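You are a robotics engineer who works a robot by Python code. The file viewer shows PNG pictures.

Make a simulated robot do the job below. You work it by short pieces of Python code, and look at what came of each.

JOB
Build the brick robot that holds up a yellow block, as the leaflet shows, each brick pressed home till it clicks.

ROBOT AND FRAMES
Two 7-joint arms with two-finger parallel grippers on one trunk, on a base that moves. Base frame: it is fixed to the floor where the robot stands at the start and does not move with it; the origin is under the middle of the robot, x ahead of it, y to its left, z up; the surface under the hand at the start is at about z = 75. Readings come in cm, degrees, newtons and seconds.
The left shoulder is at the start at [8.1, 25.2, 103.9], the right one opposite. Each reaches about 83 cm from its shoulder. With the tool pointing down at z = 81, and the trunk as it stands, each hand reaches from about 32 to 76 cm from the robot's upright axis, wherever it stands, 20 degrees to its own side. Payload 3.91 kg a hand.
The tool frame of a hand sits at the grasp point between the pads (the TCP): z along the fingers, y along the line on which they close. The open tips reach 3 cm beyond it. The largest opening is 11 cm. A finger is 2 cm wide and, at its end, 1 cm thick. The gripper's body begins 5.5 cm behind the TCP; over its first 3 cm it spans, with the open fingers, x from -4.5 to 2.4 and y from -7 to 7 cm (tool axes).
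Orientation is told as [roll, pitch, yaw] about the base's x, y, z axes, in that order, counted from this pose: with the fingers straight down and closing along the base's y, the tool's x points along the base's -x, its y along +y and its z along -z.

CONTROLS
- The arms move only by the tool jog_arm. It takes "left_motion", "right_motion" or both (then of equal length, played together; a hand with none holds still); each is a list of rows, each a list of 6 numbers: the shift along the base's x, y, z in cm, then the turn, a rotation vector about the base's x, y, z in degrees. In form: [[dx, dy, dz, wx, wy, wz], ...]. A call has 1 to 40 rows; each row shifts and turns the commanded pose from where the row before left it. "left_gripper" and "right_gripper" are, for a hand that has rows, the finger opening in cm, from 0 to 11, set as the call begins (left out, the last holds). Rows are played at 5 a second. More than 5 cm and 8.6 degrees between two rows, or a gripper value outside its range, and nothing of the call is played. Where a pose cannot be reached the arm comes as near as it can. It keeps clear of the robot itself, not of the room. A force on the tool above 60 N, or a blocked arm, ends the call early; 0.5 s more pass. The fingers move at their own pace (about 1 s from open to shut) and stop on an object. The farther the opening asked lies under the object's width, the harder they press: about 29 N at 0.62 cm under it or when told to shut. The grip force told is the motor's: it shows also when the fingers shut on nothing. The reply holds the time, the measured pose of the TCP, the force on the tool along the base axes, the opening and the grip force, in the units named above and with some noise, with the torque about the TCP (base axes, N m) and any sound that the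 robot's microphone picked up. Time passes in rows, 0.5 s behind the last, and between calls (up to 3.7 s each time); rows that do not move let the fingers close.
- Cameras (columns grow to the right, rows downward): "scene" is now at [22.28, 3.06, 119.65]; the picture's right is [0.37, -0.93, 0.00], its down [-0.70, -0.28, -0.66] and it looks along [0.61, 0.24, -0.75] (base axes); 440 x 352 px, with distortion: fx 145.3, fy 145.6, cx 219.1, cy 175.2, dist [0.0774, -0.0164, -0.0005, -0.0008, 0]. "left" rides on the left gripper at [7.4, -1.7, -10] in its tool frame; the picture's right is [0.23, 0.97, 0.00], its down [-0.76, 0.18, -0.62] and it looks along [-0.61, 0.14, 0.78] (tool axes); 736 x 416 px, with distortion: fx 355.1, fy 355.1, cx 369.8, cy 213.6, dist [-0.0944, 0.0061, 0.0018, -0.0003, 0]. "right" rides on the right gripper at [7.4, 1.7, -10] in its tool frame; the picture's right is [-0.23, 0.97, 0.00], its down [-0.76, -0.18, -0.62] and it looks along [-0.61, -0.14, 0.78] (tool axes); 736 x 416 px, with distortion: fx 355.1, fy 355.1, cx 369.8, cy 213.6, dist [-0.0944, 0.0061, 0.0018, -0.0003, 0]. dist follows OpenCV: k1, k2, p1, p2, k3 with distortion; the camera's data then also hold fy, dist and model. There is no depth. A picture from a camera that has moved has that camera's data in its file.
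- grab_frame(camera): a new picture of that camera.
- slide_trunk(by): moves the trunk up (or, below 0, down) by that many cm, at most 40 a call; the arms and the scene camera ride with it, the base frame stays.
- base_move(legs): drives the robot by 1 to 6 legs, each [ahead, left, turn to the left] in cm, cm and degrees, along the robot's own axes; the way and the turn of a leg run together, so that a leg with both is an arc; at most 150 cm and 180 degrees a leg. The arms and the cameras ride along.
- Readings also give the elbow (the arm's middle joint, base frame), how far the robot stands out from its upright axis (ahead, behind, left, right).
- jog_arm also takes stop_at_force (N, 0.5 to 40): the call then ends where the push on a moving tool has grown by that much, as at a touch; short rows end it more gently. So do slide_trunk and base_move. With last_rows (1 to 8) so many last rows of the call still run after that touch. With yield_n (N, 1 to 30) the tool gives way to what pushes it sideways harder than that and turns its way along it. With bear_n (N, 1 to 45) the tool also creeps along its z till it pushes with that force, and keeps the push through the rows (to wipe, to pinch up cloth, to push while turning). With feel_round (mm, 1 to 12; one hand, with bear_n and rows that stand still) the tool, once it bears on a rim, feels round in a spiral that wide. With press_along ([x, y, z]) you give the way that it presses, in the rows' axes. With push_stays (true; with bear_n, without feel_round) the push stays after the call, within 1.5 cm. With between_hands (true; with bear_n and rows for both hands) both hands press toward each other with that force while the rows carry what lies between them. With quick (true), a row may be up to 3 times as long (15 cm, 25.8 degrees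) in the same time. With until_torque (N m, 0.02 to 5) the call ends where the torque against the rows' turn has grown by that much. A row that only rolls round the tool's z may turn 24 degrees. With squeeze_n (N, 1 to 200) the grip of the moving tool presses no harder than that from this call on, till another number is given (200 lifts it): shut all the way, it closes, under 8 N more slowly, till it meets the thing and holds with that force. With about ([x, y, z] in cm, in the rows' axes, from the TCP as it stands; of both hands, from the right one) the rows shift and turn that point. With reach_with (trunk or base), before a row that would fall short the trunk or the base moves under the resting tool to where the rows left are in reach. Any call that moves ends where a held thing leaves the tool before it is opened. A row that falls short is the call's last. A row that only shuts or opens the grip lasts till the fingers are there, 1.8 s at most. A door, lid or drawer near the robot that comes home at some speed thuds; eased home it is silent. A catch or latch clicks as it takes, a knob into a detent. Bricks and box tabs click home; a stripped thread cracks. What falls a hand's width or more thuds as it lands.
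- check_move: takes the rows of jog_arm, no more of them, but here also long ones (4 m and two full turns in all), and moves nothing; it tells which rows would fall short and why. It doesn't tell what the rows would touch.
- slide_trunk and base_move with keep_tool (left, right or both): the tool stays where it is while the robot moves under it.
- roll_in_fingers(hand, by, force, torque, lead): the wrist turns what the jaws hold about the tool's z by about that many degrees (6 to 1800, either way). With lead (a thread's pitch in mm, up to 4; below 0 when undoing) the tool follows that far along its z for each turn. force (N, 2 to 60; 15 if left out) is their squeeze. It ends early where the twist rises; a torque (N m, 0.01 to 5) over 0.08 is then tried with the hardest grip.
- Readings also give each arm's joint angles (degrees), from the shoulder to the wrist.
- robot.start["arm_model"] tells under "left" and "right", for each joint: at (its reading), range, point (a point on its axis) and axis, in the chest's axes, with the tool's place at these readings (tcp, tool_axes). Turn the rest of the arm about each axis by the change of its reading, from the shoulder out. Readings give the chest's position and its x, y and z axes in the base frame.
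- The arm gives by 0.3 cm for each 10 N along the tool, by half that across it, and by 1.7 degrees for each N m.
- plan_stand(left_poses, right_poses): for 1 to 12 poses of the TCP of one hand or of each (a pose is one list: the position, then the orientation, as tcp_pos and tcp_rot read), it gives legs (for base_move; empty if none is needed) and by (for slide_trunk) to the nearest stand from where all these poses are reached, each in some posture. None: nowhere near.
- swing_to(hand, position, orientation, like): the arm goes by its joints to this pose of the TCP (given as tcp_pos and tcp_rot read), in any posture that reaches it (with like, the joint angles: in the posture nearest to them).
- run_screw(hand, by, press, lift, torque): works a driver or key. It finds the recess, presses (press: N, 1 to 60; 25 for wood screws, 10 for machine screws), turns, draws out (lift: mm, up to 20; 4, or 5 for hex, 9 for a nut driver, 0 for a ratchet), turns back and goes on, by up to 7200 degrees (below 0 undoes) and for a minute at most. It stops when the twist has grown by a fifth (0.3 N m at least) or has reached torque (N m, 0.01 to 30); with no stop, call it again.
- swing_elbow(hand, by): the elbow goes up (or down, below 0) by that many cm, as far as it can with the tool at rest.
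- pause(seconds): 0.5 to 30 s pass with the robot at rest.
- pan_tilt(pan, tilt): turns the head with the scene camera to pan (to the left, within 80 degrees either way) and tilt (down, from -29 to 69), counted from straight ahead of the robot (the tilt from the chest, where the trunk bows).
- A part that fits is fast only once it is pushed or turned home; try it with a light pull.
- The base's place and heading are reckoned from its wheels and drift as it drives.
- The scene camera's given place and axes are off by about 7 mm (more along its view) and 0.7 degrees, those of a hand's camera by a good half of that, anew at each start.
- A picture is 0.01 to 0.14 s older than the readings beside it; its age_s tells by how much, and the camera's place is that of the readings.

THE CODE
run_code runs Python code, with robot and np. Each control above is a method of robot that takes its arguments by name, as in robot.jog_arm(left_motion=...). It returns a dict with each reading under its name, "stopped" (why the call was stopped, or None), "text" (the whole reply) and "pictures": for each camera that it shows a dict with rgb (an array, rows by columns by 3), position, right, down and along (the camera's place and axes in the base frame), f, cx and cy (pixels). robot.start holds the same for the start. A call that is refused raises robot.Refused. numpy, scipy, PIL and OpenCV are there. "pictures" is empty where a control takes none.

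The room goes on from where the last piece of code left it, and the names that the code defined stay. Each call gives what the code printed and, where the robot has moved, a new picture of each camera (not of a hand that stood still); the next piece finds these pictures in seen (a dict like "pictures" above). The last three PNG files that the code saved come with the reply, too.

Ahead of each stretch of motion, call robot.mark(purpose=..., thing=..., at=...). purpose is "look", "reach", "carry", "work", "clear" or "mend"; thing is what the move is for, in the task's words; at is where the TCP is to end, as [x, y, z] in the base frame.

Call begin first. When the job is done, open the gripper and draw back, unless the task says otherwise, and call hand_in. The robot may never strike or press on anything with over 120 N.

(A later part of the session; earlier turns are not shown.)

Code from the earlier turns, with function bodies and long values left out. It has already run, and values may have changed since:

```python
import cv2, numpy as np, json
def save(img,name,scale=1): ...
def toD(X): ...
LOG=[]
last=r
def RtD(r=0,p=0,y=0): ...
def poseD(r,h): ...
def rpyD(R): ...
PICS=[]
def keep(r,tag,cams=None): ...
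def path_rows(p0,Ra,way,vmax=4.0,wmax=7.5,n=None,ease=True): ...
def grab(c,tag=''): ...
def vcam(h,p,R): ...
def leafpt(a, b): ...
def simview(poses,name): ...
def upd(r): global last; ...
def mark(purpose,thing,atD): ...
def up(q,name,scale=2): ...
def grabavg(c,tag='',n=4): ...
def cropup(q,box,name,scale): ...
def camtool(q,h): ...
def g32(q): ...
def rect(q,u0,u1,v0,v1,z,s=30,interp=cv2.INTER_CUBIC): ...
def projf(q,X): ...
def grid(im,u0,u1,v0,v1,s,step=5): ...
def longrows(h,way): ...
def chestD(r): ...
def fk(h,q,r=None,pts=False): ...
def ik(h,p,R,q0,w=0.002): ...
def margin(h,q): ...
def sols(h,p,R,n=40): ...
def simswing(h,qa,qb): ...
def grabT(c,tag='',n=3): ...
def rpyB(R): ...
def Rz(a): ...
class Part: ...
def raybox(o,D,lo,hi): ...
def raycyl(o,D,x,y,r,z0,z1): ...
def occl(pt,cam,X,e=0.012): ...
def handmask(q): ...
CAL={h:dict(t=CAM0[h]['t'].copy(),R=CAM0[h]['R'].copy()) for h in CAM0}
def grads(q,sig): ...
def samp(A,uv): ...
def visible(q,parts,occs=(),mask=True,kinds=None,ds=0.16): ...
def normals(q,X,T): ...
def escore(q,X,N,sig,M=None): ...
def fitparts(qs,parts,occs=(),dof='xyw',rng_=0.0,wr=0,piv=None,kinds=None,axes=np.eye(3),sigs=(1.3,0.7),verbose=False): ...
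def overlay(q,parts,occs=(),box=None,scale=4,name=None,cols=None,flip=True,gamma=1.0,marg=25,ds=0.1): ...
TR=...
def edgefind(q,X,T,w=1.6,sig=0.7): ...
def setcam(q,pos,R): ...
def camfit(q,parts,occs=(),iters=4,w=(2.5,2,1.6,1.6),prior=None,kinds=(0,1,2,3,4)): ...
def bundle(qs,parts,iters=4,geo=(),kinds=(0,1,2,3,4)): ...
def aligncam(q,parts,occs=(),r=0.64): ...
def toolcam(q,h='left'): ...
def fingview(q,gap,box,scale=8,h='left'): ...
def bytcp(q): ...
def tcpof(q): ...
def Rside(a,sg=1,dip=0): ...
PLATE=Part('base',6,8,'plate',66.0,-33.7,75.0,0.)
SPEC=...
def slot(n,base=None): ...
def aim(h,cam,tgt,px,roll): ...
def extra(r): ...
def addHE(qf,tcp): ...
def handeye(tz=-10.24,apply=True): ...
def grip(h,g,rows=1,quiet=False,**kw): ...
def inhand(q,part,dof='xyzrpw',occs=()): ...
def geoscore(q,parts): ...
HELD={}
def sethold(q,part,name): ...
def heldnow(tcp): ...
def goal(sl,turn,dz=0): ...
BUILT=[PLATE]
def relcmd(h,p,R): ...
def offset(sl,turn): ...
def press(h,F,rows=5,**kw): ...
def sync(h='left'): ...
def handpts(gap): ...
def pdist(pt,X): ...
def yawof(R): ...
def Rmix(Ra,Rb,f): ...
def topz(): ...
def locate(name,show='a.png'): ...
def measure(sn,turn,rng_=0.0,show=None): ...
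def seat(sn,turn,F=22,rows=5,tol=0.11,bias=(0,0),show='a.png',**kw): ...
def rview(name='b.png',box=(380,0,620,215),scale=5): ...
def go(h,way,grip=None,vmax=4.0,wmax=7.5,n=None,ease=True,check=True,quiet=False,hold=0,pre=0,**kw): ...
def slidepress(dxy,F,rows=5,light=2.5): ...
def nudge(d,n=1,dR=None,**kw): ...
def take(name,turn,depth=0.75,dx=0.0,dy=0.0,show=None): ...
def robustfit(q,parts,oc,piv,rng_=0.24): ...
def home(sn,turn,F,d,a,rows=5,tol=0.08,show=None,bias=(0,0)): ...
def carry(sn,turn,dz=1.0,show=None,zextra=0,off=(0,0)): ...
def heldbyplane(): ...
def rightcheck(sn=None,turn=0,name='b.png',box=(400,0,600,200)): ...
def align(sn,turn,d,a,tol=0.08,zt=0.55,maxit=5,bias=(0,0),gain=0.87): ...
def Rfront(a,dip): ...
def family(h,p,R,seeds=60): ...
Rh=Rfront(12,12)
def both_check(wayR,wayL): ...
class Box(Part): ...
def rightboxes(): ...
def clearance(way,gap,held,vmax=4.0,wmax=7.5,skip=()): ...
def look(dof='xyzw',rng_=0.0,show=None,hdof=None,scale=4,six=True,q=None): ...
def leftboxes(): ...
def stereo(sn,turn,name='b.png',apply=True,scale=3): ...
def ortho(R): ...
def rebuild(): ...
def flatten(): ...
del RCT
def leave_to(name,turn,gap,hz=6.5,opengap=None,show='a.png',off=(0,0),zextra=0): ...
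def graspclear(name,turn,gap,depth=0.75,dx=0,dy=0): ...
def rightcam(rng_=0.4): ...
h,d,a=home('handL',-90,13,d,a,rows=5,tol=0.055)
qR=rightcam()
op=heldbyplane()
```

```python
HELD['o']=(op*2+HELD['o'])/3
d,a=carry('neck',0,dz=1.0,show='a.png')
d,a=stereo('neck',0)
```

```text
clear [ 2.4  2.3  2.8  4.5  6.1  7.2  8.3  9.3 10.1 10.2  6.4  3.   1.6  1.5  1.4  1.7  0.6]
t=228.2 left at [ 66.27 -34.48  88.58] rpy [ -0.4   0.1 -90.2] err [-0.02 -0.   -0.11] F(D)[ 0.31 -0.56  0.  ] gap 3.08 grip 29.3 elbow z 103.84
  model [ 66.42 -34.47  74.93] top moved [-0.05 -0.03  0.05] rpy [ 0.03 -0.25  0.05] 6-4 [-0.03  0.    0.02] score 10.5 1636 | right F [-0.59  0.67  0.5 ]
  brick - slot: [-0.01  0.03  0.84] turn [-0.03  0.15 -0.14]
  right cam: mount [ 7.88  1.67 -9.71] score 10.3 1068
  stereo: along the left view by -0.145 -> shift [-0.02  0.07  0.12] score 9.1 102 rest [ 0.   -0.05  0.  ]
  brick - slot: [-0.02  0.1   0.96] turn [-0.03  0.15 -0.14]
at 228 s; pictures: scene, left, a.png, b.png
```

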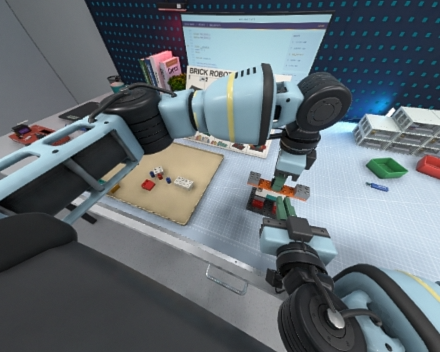

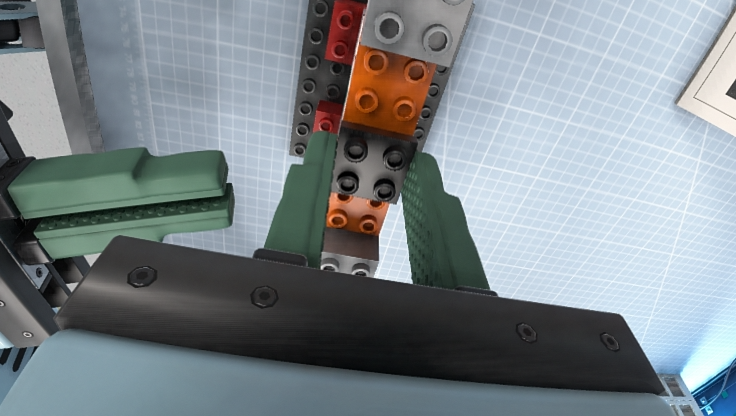

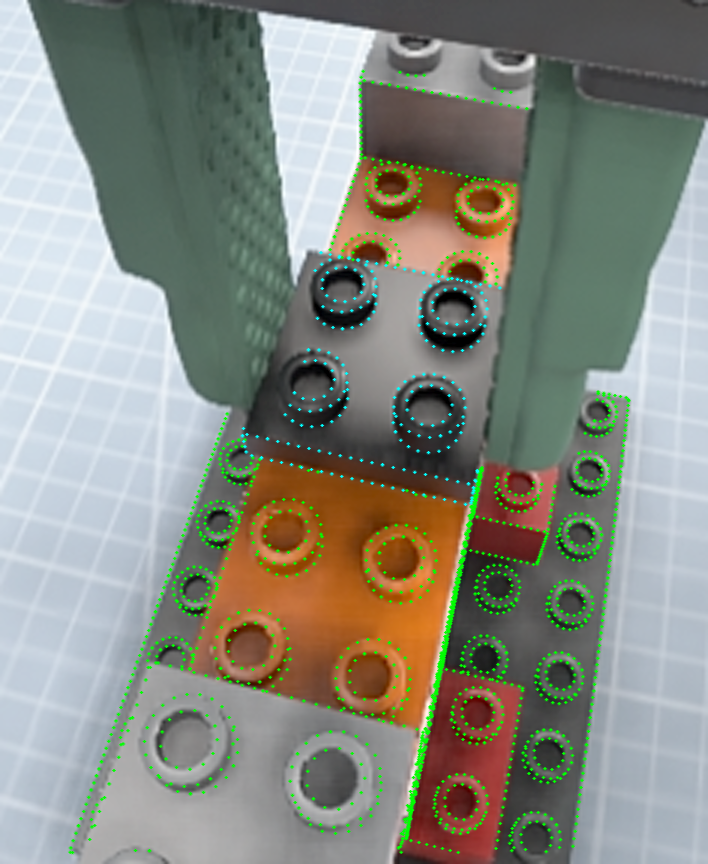

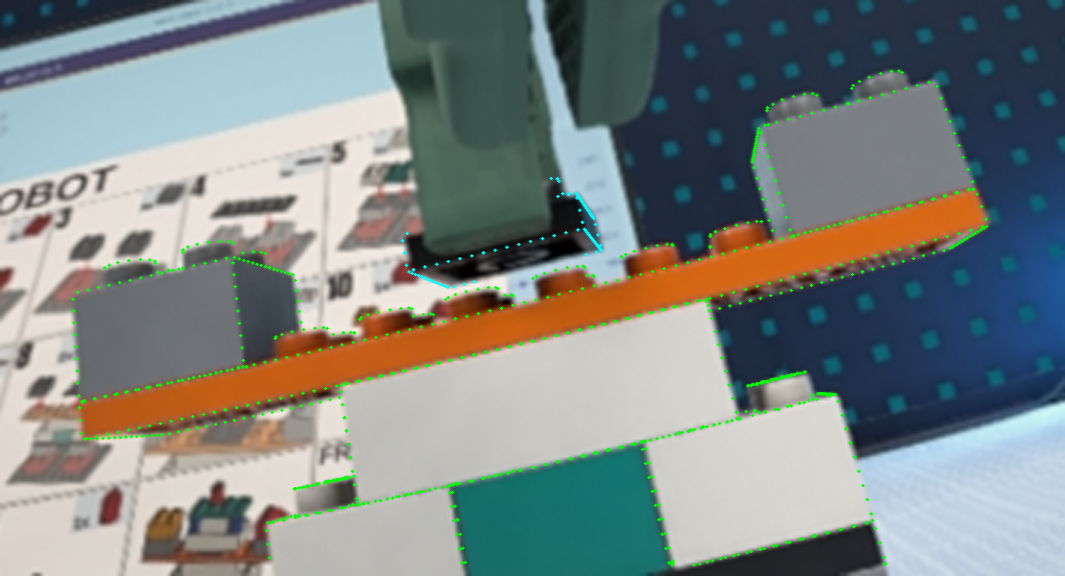

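```python
qL=bytcp([p for p in PICS if p['cam']=='left'][-1]);p,R=qL['tcp'];hb=heldnow(qL['tcp'])
v=hb.c+[0,0,hb.h]-qL['position'];v/=np.linalg.norm(v)
HELD['o']=R.T@(hb.c+v*0.07-p);print(HELD['o'])
d,a=offset(slot('neck'),0)
h,d,a=home('neck',0,15,d,a,rows=5,tol=0.055,show='a.png')
print(h)
```

```text
[0.06 0.11 3.15]
  brick - slot: [-0.01  0.07  0.9 ] turn [-0.03  0.15 -0.14]
  model [ 66.55 -34.51  75.  ] top moved [ 0.14 -0.04  0.08] rpy [ 0.04 -0.23  0.06] 6-4 [-0.03 -0.    0.01] score 10.6 1611 | right F [-0.44  1.04 -0.1 ]
  brick - slot: [0.02 0.08 0.62] turn [-0.04  0.13 -0.23]
   asked [ 0.01 -0.06 -0.35] [0. 0. 0.] got [ 0.04  0.01 -0.28]
  model [ 66.46 -34.62  74.97] top moved [-0.07 -0.11 -0.03] rpy [ 0.02 -0.18 -0.02] 6-4 [-0.01  0.    0.02] score 11.2 1608 | right F [-0.15 -0.37 -0.8 ]
  brick - slot: [0.06 0.   0.61] turn [-0.02  0.08 -0.1 ]
   asked [-0.02 -0.07  0.  ] [0. 0. 0.] got [ 0.04 -0.08 -0.01]
  model [ 66.46 -34.62  74.97] top moved [-0.01 -0.01  0.  ] rpy [ 0.03 -0.18  0.01] 6-4 [-0.01 -0.    0.01] score 11.2 1611 | right F [ 0.13 -0.48 -0.3 ]
  brick - slot: [ 0.06 -0.    0.61] turn [-0.03  0.08 -0.14]
   asked [-0.06 -0.    0.  ] [0. 0. 0.] got [ 0. -0. -0.]
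  model [ 66.45 -34.62  74.97] top moved [-0.01  0.   -0.  ] rpy [ 0.04 -0.17  0.01] 6-4 [-0.01 -0.    0.01] score 11.0 1612 | right F [-0.28  0.11  0.9 ]
  brick - slot: [0.06 0.   0.61] turn [-0.04  0.07 -0.11]
   asked [-0.06  0.    0.  ] [0. 0. 0.] got [-0.  0.  0.]
  model [ 66.34 -34.56  74.97] top moved [-0.06  0.07 -0.01] rpy [-0.03  0.02 -0.2 ] 6-4 [ 0.    0.   -0.01] score 10.4 1582 | right F [-0.65  0.26  0.  ]
  brick - slot: [-0.1   0.07  0.67] turn [ 0.03 -0.22 -0.06]
   asked [-0.05 -0.    0.  ] [0. 0. 0.] got [-0.16  0.07  0.05]
Traceback (most recent call last):
  File "code98", line 5, in <module>
    h,d,a=home('neck',0,15,d,a,rows=5,tol=0.055,show='a.png')
          ~~~~^^^^^^^^^^^^^^^^^^^^^^^^^^^^^^^^^^^^^^^^^^^^^^^
  File "code64", line 42, in home
    d,a=align(sn,turn,d,a,tol=tol,bias=bias)
        ~~~~~^^^^^^^^^^^^^^^^^^^^^^^^^^^^^^^
  File "code74", line 23, in align
    raise RuntimeError('not aligned')
RuntimeError: not aligned
at 231 s; pictures: scene, left
```

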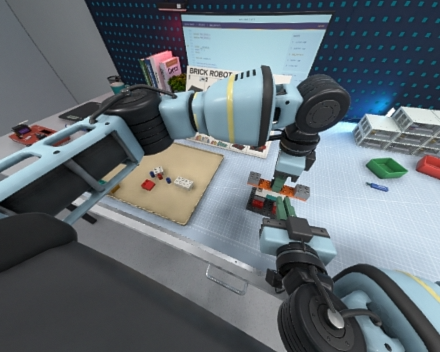

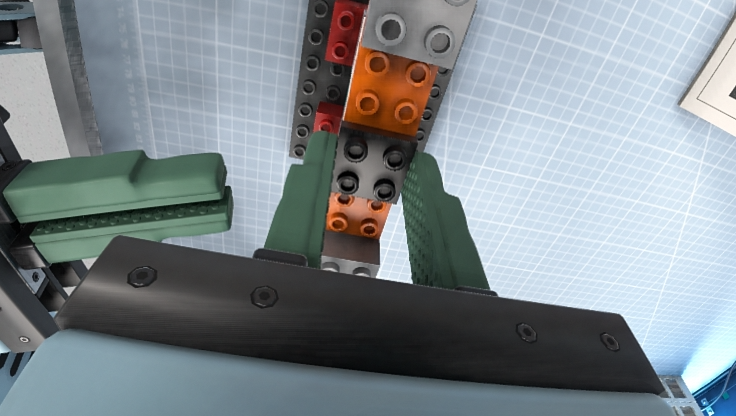

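```python
d,a=np.array([-0.1,0.07,0.67]),np.array([0.03,-0.22,-0.06])
r=nudge([0.085,-0.06,-0.12],n=1,stop_at_force=6)
d,a=measure('neck',0)
```

```text
model [ 66.42 -34.43  75.01] top moved [0.04 0.13 0.04] rpy [ 0.01 -0.16 -0.12] 6-4 [-0.01  0.    0.02] score 11.2 1592 | right F [-0.09  0.04  0.5 ]
  brick - slot: [ 0.06 -0.    0.5 ] turn [-0.01  0.06 -0.11]
at 231 s; pictures: scene
```

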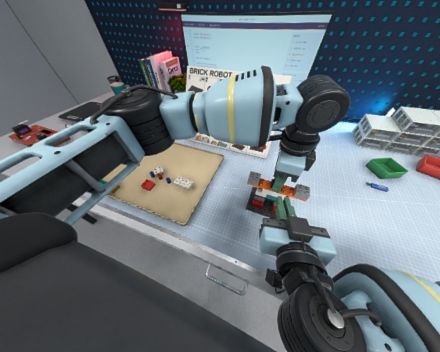

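```python
r=nudge([-0.04,0,-0.05],n=1,stop_at_force=6)
d,a=measure('neck',0)
if np.hypot(d[0],d[1])<0.068:
    mark('work',HELD['label']+' (press home)',goal(slot('neck'),0)[0])
    r=press('left',15,5);HELD['F']=15
    d,a=measure('neck',0,show='a.png');print(r.get('heard'))
```

```text
model [ 66.41 -34.43  75.  ] top moved [-0.01  0.   -0.  ] rpy [ 0.01 -0.17 -0.08] 6-4 [-0.01  0.    0.02] score 11.1 1596 | right F [ 0.65 -0.26  0.1 ]
  brick - slot: [ 0.06 -0.01  0.5 ] turn [-0.01  0.07 -0.07]
t=232.8 press 15: moved [-0.07 -0.01 -0.54] at [ 66.28 -34.52  87.71] rpy [ -0.1  -0.1 -90.2] F(D)[ 0.3   1.28 13.8 ] mean [-0.34, 0.47, 9.15] T(D)[ 0.03  0.06 -0.03] gap 3.08 stop=None
  >> heard: click
  model [ 66.37 -34.5   74.95] top moved [ 0.   -0.05 -0.07] rpy [-0.15  0.04 -0.11] 6-4 [ 0.01 -0.   -0.04] score 10.8 1527 | right F [-0.21 -0.78 -0.6 ]
  brick - slot: [0.01 0.01 0.01] turn [-0.06 -0.44  0.1 ]
click
at 233 s; pictures: scene, left, a.png
```

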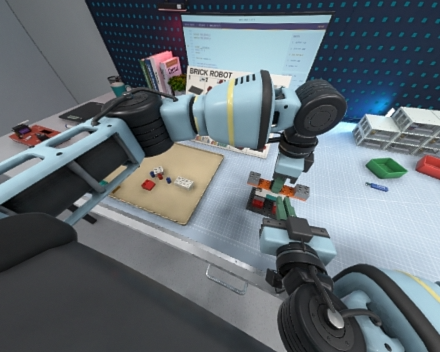

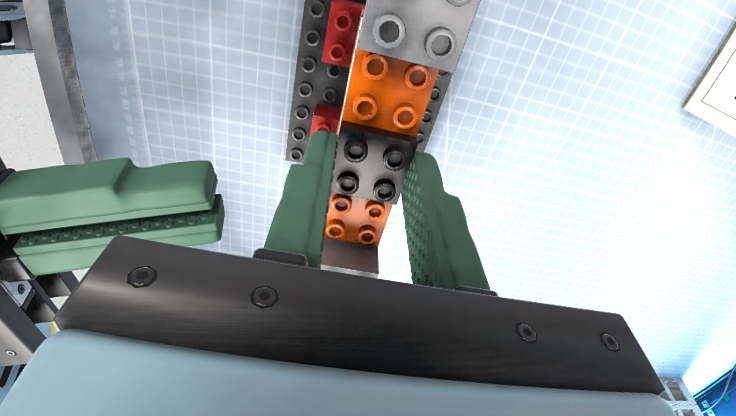

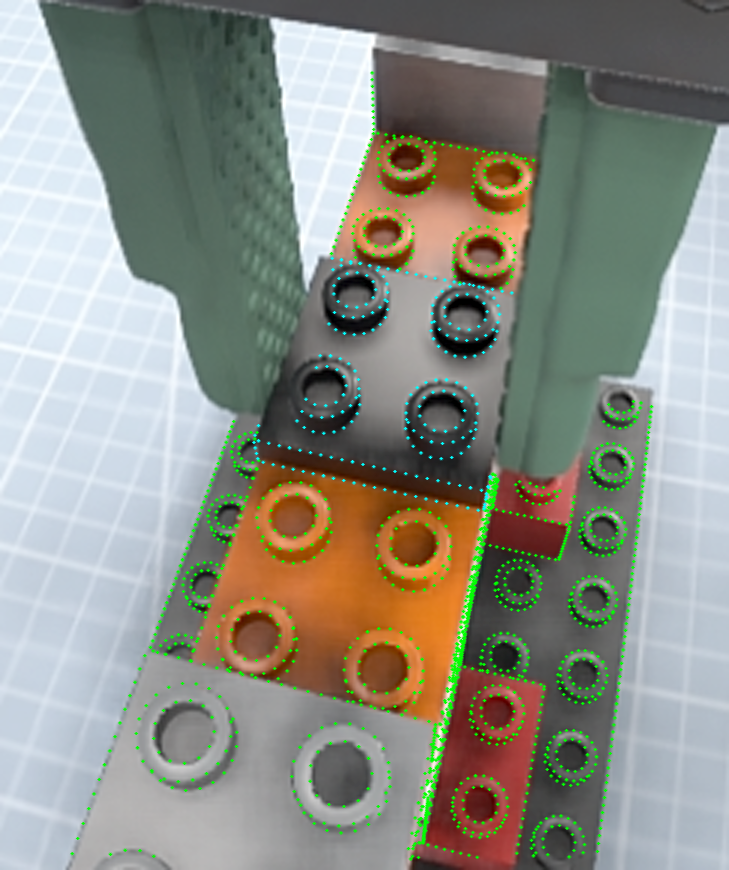

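```python
BUILT.append(slot('neck'));flatten()
print(graspclear('white4A',-90,4.2))
s=leave_to('white4A',-90,4.2)
```

```text
{'white4A': np.float64(0.6)}
clear [0.6 1.9 2.  2.1 2.2 4.8 8.1 6.2 3.6 2.2 1.3]
t=236.7 left at [62.15 -4.32 81.94] rpy [ -0.3   0.1 -93. ] err [-0.19 -0.01  0.1 ] F(D)[0.  0.  0.5] gap 4.2 grip 0.1 elbow z 100.54
  tray shift [0.07 0.02 0.04] score 7.7; white4A own shift [-0.  0.  0.] 0.2 score 7.9 n 520 -> [62.51 -4.29 75.38] -2.7
at 237 s; pictures: scene, left, a.png
```

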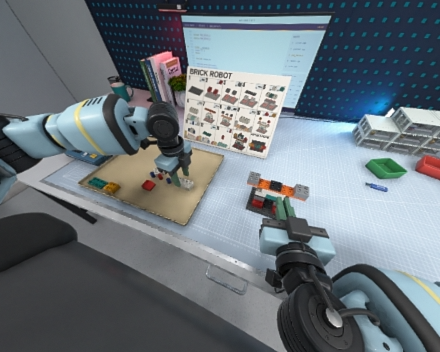

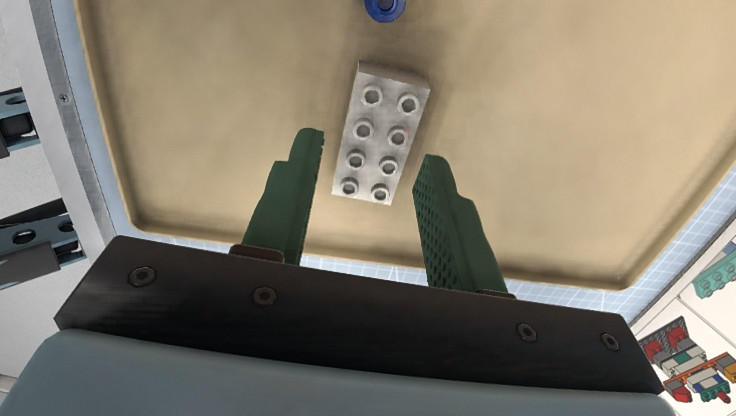

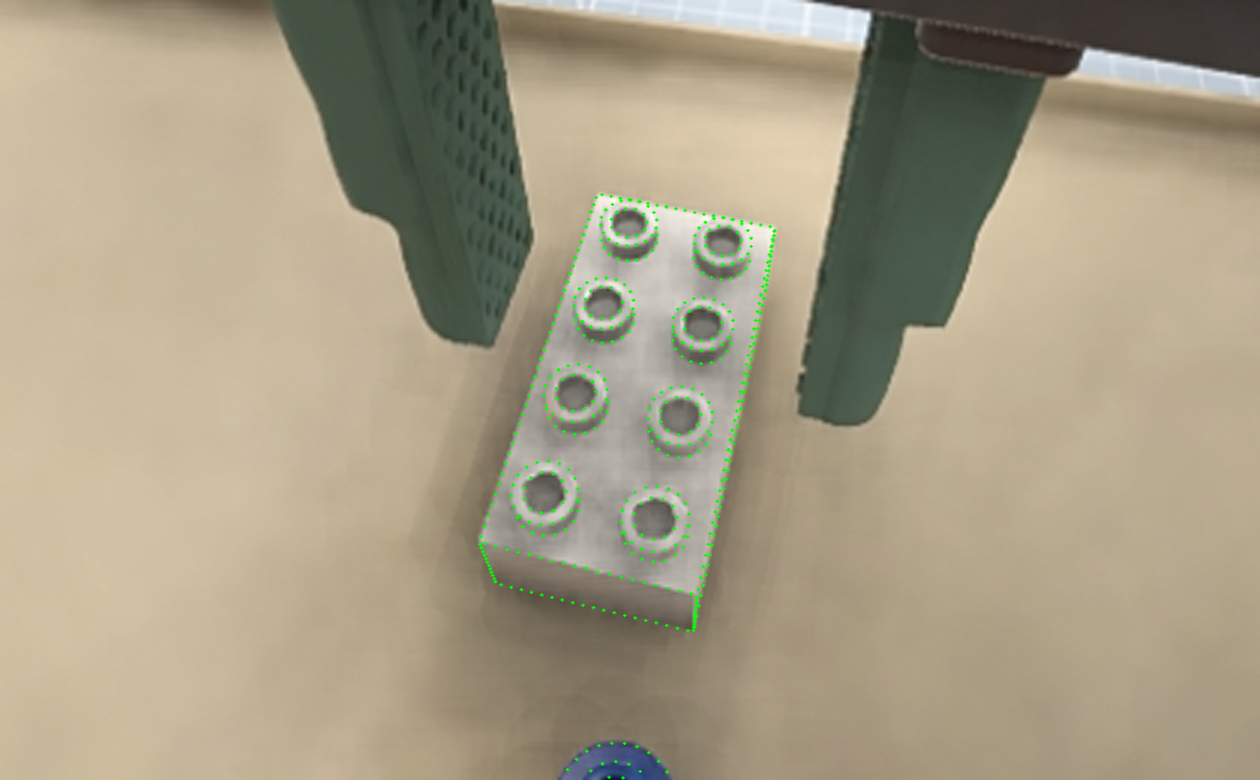

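```python
take('white4A',-90)
print(HELD['o'])
d,a=carry('jaw',0,dz=1.0,show='a.png')
d0,a0=d,a;o0=HELD['o'].copy()
d,a=stereo('jaw',0)
```

```text
t=238.3 left at [62.61 -4.29 78.96] rpy [ -0.2   0.2 -93.4] err [ 0.21 -0.   -0.17] F(D)[-0.8   0.43 -0.3 ] gap 4.2 grip 0.1 elbow z 98.98
t=238.8 left grip-> gap 3.05 force 28.7 at [62.61 -4.29 78.95] rpy [ -0.2   0.2 -93.4] F(D)[-0.02 -0.32  0.6 ] stop=None
  held white4A o [-0.02  0.1   3.58] dz fit -0.01 rel [-90.2  -0.2  -0.2] score 8.2
[-0.02  0.1   3.58]
clear [2.1 2.3 4.3 7.8 9.5 6.6 3.3 1.6 1.5 1.4 1.1 0.6]
t=241.7 left at [ 66.31 -34.47  89.98] rpy [ -0.3   0.1 -90.4] err [0.02 0.   0.21] F(D)[-0.74 -0.24 -0.7 ] gap 3.05 grip 29.4 elbow z 104.28
  model [ 66.48 -34.41  75.04] top moved [0.04 0.05 0.09] rpy [ 0.04 -0.35 -0.05] 6-4 [-0.03 -0.    0.  ] score 11.4 1519 | right F [0.58 0.63 0.2 ]
  brick - slot: [-0.03 -0.06  1.13] turn [-0.14  0.45 -0.04]
  right cam: mount [ 7.78  1.91 -9.95] score 10.3 1158
  stereo: along the left view by -0.032 -> shift [-0.    0.02  0.03] score 9.0 155 rest [ 0.   -0.06  0.02]
  brick - slot: [-0.03 -0.04  1.15] turn [-0.14  0.45 -0.04]
at 242 s; pictures: scene, left, a.png, b.png
```

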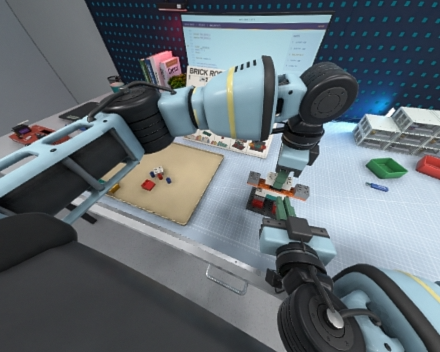

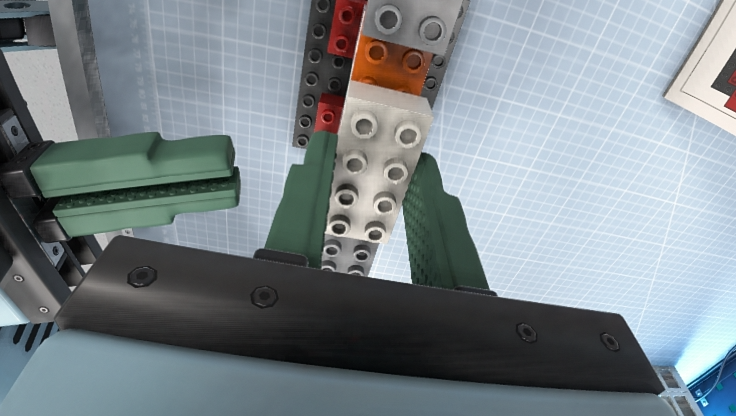

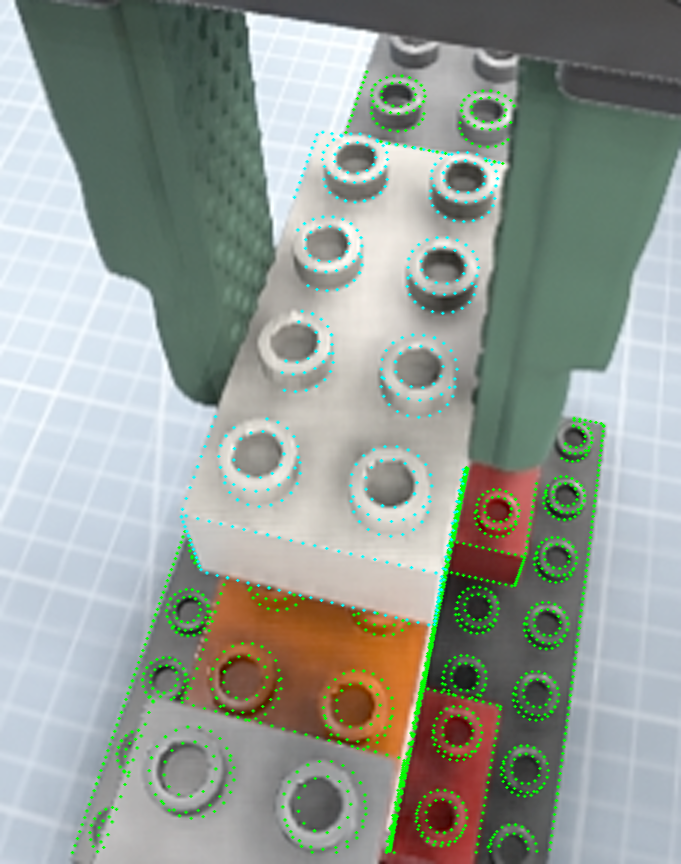

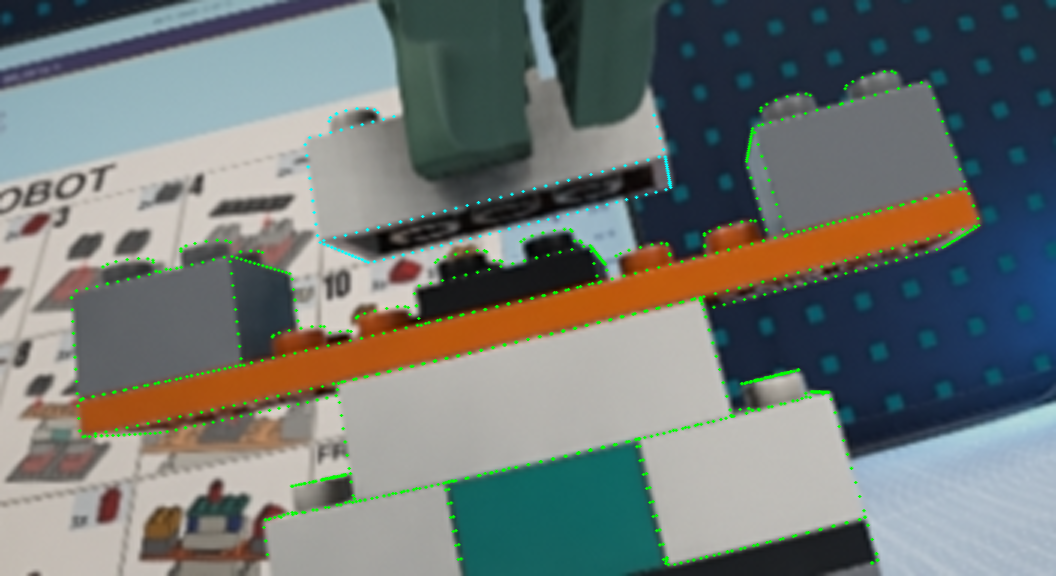

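```python
HELD['o']=(HELD['o']+o0)/2
d,a=offset(slot('jaw'),0)
h,d,a=home('jaw',0,15,d,a,rows=5,tol=0.066,show='a.png')
print(h)
```

```text
brick - slot: [-0.03 -0.05  1.14] turn [-0.14  0.45 -0.04]
  model [ 66.38 -34.41  74.9 ] top moved [-0.04  0.02 -0.14] rpy [-0.03  0.04 -0.29] 6-4 [ 0.01 -0.   -0.01] score 10.6 1317 | right F [-0.28  0.65  0.  ]
  brick - slot: [-0.09 -0.05  0.51] turn [-0.07 -0.04  0.23]
   asked [ 0.03  0.04 -0.59] [0. 0. 0.] got [-0.06 -0.   -0.63]
  model [ 66.56 -34.44  75.02] top moved [ 0.11 -0.05  0.12] rpy [ 0.06 -0.36 -0.13] 6-4 [-0.03 -0.01 -0.01] score 11.8 1427 | right F [ 0.52 -0.86  0.4 ]
  brick - slot: [ 0.05 -0.    0.49] turn [-0.16  0.36  0.17]
   asked [0.08 0.04 0.  ] [0. 0. 0.] got [ 0.14  0.05 -0.02]
t=244.3 press 15: moved [-0.02  0.01 -0.56] at [ 66.43 -34.44  88.75] rpy [  0.    0.  -90.4] F(D)[ 0.21  0.24 13.6 ] mean [0.06, 0.33, 9.33] T(D)[0.03 0.05 0.02] gap 3.05 stop=None
  >> heard: click
  model [ 66.55 -34.47  74.95] top moved [-0.01 -0.02 -0.07] rpy [-0.02 -0.41 -0.17] 6-4 [-0.04 -0.    0.  ] score 11.3 1348 | right F [-0.07  0.35 -0.5 ]
  brick - slot: [ 0.06  0.01 -0.01] turn [-0.19  0.22  0.09]
click
at 244 s; pictures: scene, left, a.png
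```

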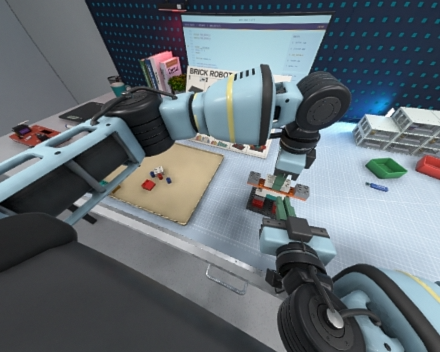

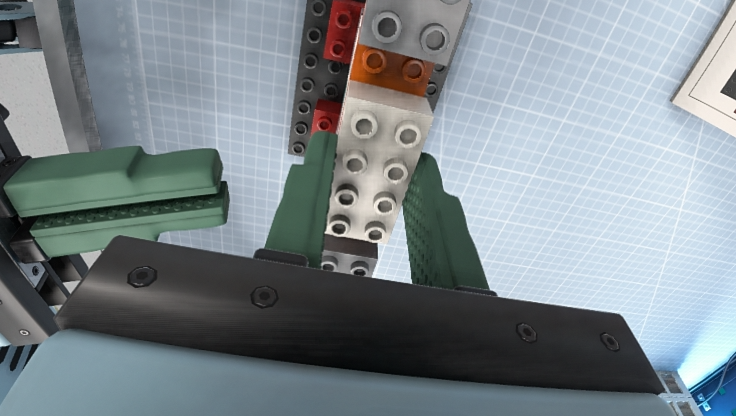

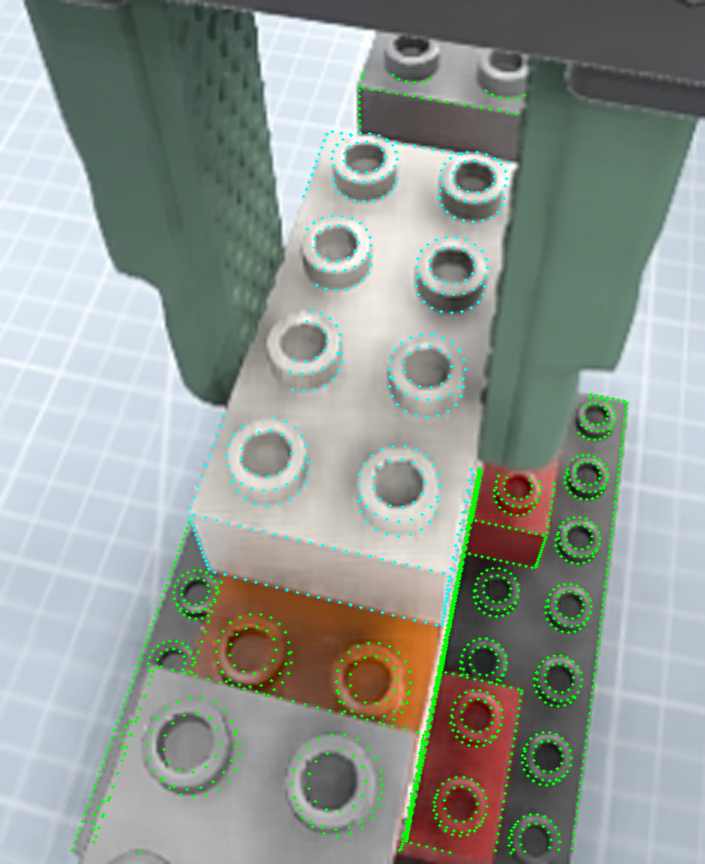

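```python
from scipy.spatial import cKDTree
_visible0=visible if '_visible0' not in globals() else _visible0
def visible(q,parts,occs=(),mask=True,kinds=None,ds=0.16):
    X,T,K=_visible0(q,parts,occs,mask,kinds,ds)
    if len(X)<12: return X,T,K
    uv=projf(q,X);N=normals(q,X,T);dist=(X-q['position'])@q['along']
    tr=cKDTree(uv);keep_=np.ones(len(X),bool)
    for i in np.argsort(dist):
        if not keep_[i]: continue
        r=0.72*ds*q['f']/dist[i] if 'f' in q else 2.2
        for j in tr.query_ball_point(uv[i],max(r,2.0)):
            if j!=i and keep_[j] and dist[j]>=dist[i] and abs(N[i]@N[j])>0.9 and (abs(dist[j]-dist[i])>0.3): keep_[j]=False
    return X[keep_],T[keep_],K[keep_]
ql=[p for p in PICS if p['cam']=='left' and 'tcp' in p][-1]
for du in(0,-0.15,0.1):
    PLATE.c=PLATE.c+[du,0,0]
    q=look(q=bytcp(ql),hdof='xyw',show='a.png',scale=3);d,a=offset(slot('jaw'),0)
```

```text
model [ 66.53 -34.48  74.94] top moved [ 0.04  0.   -0.01] rpy [-0.08 -0.06 -0.37] 6-4 [-0.01  0.   -0.  ] score 9.1 828 | right F [-0.07  0.35 -0.5 ]
  brick - slot: [0.01 0.01 0.01] turn [-0.12 -0.14  0.29]
  model [ 66.53 -34.48  74.94] top moved [0.15 0.   0.  ] rpy [-0.08 -0.06 -0.37] 6-4 [-0.01  0.   -0.  ] score 9.1 828 | right F [-0.07  0.35 -0.5 ]
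  brick - slot: [0.01 0.01 0.01] turn [-0.12 -0.14  0.29]
  model [ 66.53 -34.48  74.94] top moved [-0.1 -0.  -0. ] rpy [-0.08 -0.06 -0.37] 6-4 [-0.01  0.   -0.  ] score 9.1 827 | right F [-0.07  0.35 -0.5 ]
  brick - slot: [0.01 0.01 0.01] turn [-0.12 -0.14  0.29]
at 244 s; pictures: a.png
```

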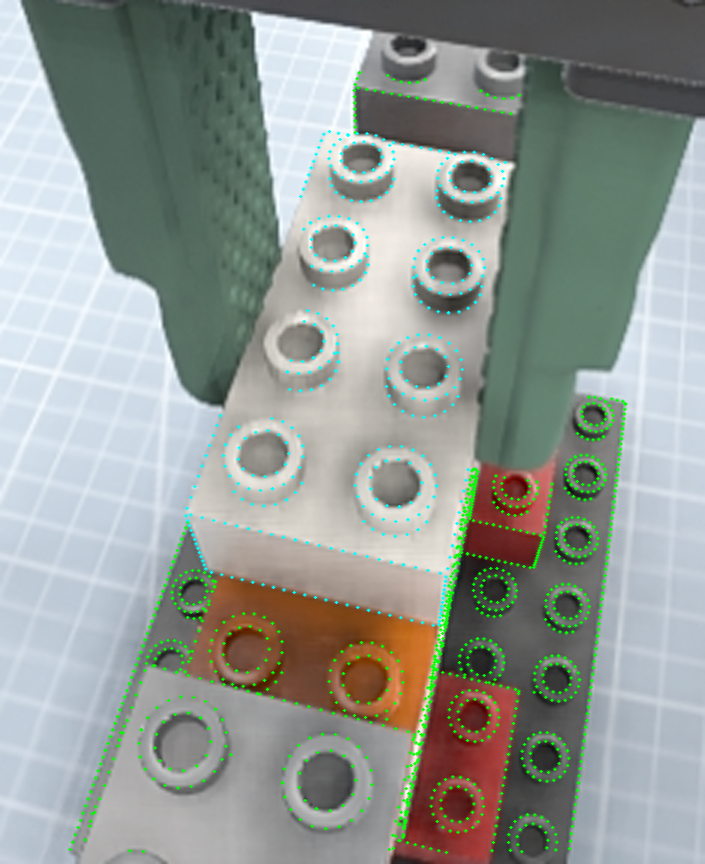

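```python
BUILT.append(slot('jaw'));flatten()
print(graspclear('yellow',0,4.1))
s=leave_to('yellow',0,4.1)
```

```text
{'tealP': np.float64(0.87), 'yellow': np.float64(0.55)}
clear [ 0.5  1.   1.5  2.1  2.8  4.7  7.7 10.9 12.5 10.2  8.6  7.4  6.3  5.3  4.6  3.4  2.2  1.3]
t=249.5 left at [51.66 18.16 81.95] rpy [-0.5  0.4  0.9] err [-0.12  0.15  0.07] F(D)[-0.63 -0.5  -0.1 ] gap 4.12 grip 0.1 elbow z 104.21
  tray shift [-0.11  0.03  0.01] score 7.9; yellow own shift [0.   0.02 0.  ] 0.1 score 6.7 n 257 -> [51.68 18.17 75.4 ] 0.6
at 249 s; pictures: scene, left, a.png
```

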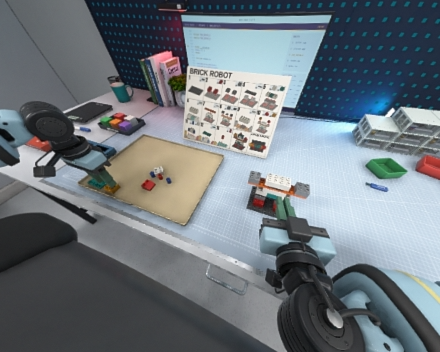

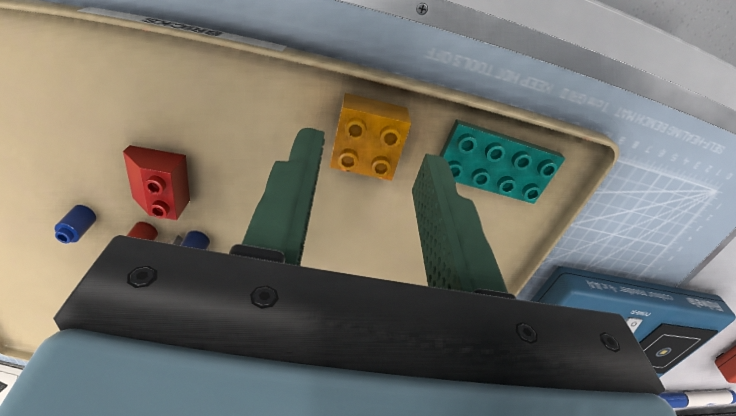

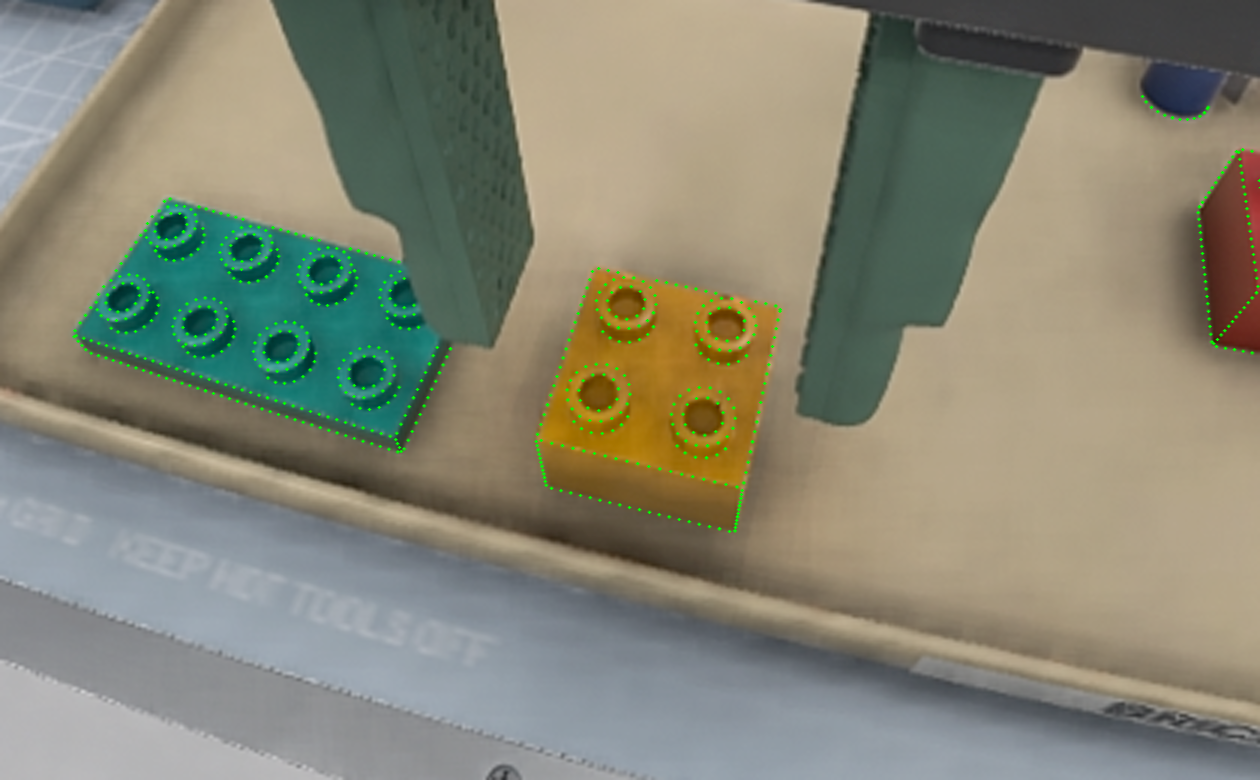

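```python
take('yellow',0,show='b.png')
op=heldbyplane()
sync('right');print(poseD(last,'right')[0],rpyD(Rh),rpyD(poseD(last,'right')[1]))
qR=rightcam();p,R=qR['tcp']
# where the model is as seen from the right hand (its camera is mounted near its nominal place)
print('cam mount now',RCT[0],'calib',CAL['right']['t'])
HOLD=np.array([63.55,-35.1,89.21])
wayR=[(np.array([60.2,-36.0,89.9]),Rh),(HOLD+[0,0,0.75],Rh),(HOLD+[0,0,0.15],Rh)]
hv,Rb=goal(slot('block'),-90,1.0)
print(both_check(wayR,[(np.array([52,18,84.]),None),(hv+[0,0,3],Rb),(hv-[0,0,1.6],Rb)]))
```

```text
t=251.0 left at [51.73 17.93 79.21] rpy [ 0.2 -0.1  0.5] err [ 0.06 -0.13  0.06] F(D)[-0.32 -0.52 -0.6 ] gap 4.12 grip 0.2 elbow z 103.93
t=251.6 left grip-> gap 3.03 force 28.9 at [51.73 17.93 79.21] rpy [ 0.2 -0.1  0.5] F(D)[ 0.31 -0.56  0.1 ] stop=None
  held yellow o [-0.03  0.12  3.98] dz fit -0.16 rel [0.23 0.1  0.2 ] score 6.2
floor z 75.287 75.203 own 75.231 (np.float64(8.926767013704577), 439) o by plane [-0.04  0.13  4.01] now [-0.03  0.12  3.98]
[ 57.68 -36.67  87.91] [ -0. -78.  12.] [ -1.  -77.   12.9]
  right cam: mount [  7.78   2.71 -10.16] score 9.9 1050
cam mount now [  7.78   2.71 -10.16] calib [  7.4   1.7 -10. ]
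Traceback (most recent call last):
  File "code108", line 10, in <module>
    print(both_check(wayR,[(np.array([52,18,84.]),None),(hv+[0,0,3],Rb),(hv-[0,0,1.6],Rb)]))
          ~~~~~~~~~~^^^^^^^^^^^^^^^^^^^^^^^^^^^^^^^^^^^^^^^^^^^^^^^^^^^^^^^^^^^^^^^^^^^^^^^
  File "code79", line 4, in both_check
    rr=longrows('right',wayR);rl=longrows('left',wayL);Z=[[0.]*6]
                                 ~~~~~~~~^^^^^^^^^^^^^
  File "code17", line 5, in longrows
    rows.append(np.r_[RD@(np.array(w[0])-p),RD@np.degrees(Rot.from_matrix(w[1]@R.T).as_rotvec())].tolist());p=np.array(w[0],float);R=w[1]
                                                                          ~~~~^~~~
ValueError: matmul: Input operand 0 does not have enough dimensions (has 0, gufunc core with signature (n?,k),(k,m?)->(n?,m?) requires 1)
at 252 s; pictures: scene, left, b.png
```

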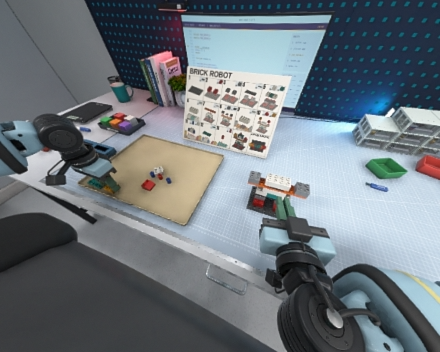

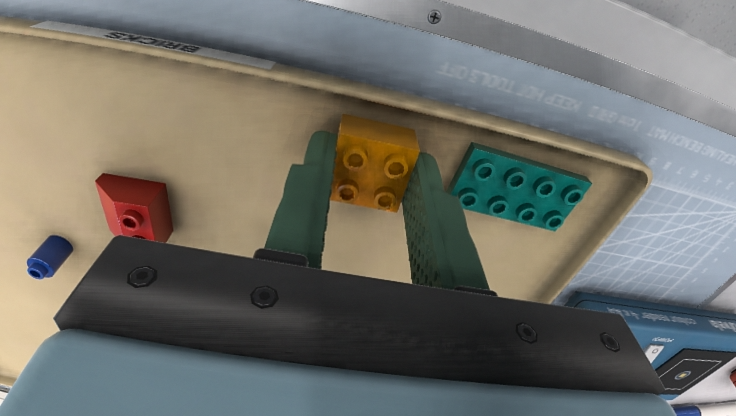

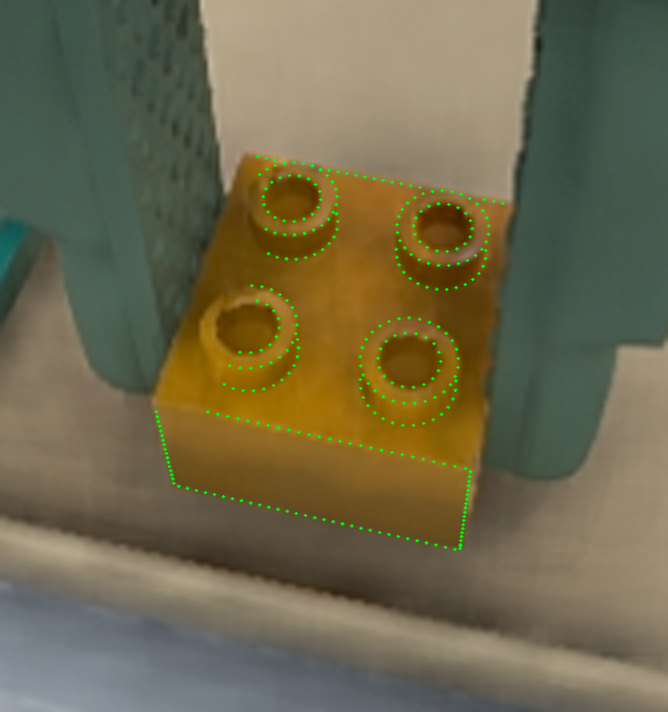

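```python
HELD['o']=(HELD['o']+op)/2
overlay(qR,BUILT,name='a.png',scale=3,ds=0.2)
Ra=poseD(last,'left')[1]
print(both_check(wayR,[(np.array([52,18,84.]),Ra),(hv+[0,0,3],Rb),(hv-[0,0,1.6],Rb)]))
```

```text
every row is in reach
at 252 s; pictures: scene, a.png
```

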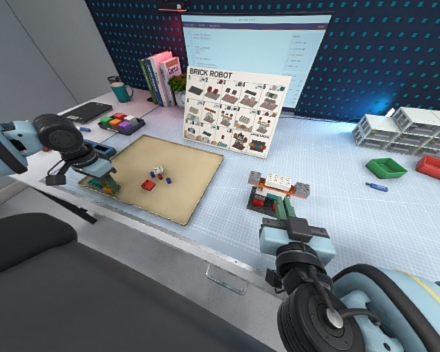

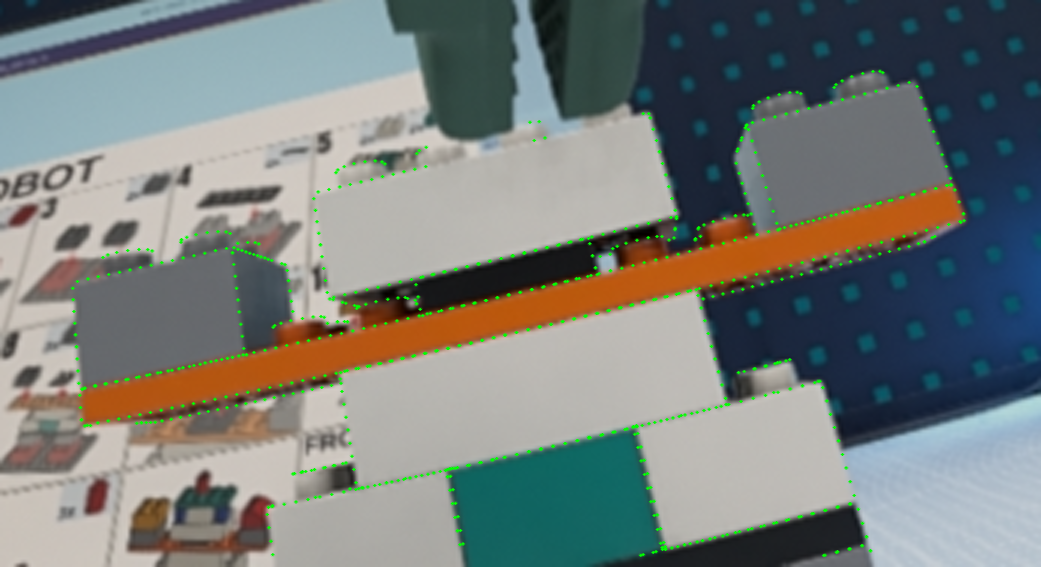

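```python
rs=[p for p in PICS if p['cam']=='right' and 'tcp' in p][-4:]
for p in rs: print(p.get('tag'),p['tcp'][0].round(2),rpyD(p['tcp'][1]))
A=rs[-2]['rgb'];B=rs[-1]['rgb']
im=np.dstack([cv2.cvtColor(A,cv2.COLOR_RGB2GRAY),cv2.cvtColor(B,cv2.COLOR_RGB2GRAY),cv2.cvtColor(B,cv2.COLOR_RGB2GRAY)])
save(cv2.resize(np.ascontiguousarray(im[::-1,::-1]),None,fx=2,fy=2,interpolation=cv2.INTER_CUBIC),'a.png')
for r in LOG[-12:]:
    print(r['time'],poseD(r,'left')[0].round(2),toD(r['left_ft_force'])[0].round(1),r['left_finger_gap'],poseD(r,'right')[0].round(2),r.get('heard'))
```

```text
side [ 57.63 -36.68  87.89] [ -1.  -76.9  12.6]
side [ 57.65 -36.67  87.92] [ -0.9 -76.9  12.6]
side [ 57.81 -36.75  87.83] [ -1.  -77.   12.9]
side [ 57.68 -36.67  87.91] [ -1.  -77.   12.9]
233.8 [ 66.43 -34.55  87.6 ] [-0.6 -0.2 -0.1] 4.2 [ 57.82 -36.78  87.83] None
236.7 [62.15 -4.32 81.94] [0.  0.  0.5] 4.2 [ 57.81 -36.78  87.81] None
238.3 [62.61 -4.29 78.96] [-0.8  0.4 -0.3] 4.2 [ 57.81 -36.76  87.83] None
238.8 [62.61 -4.29 78.95] [-0.  -0.3  0.6] 3.05 [ 57.81 -36.76  87.83] None
241.7 [ 66.31 -34.47  89.98] [-0.7 -0.2 -0.7] 3.05 [ 57.81 -36.75  87.83] None
242.5 [ 66.21 -34.45  89.21] [-0.3  0.6  0.5] 3.05 [ 57.82 -36.77  87.83] None
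243.1 [ 66.45 -34.45  89.31] [ 0.3  0.4 -0.3] 3.05 [ 57.82 -36.77  87.82] None
244.3 [ 66.43 -34.44  88.75] [ 0.2  0.2 13.6] 3.05 [ 57.7  -36.58  87.85] click
245.4 [ 66.5  -34.43  88.71] [ 0.3 -0.1 -0.9] 4.12 [ 57.67 -36.67  87.92] None
249.5 [51.66 18.16 81.95] [-0.6 -0.5 -0.1] 4.12 [ 57.68 -36.67  87.91] None
251.0 [51.73 17.93 79.21] [-0.3 -0.5 -0.6] 4.12 [ 57.67 -36.67  87.91] None
251.6 [51.73 17.93 79.21] [ 0.3 -0.6  0.1] 3.03 [ 57.68 -36.67  87.91] None
at 252 s; pictures: a.png
```

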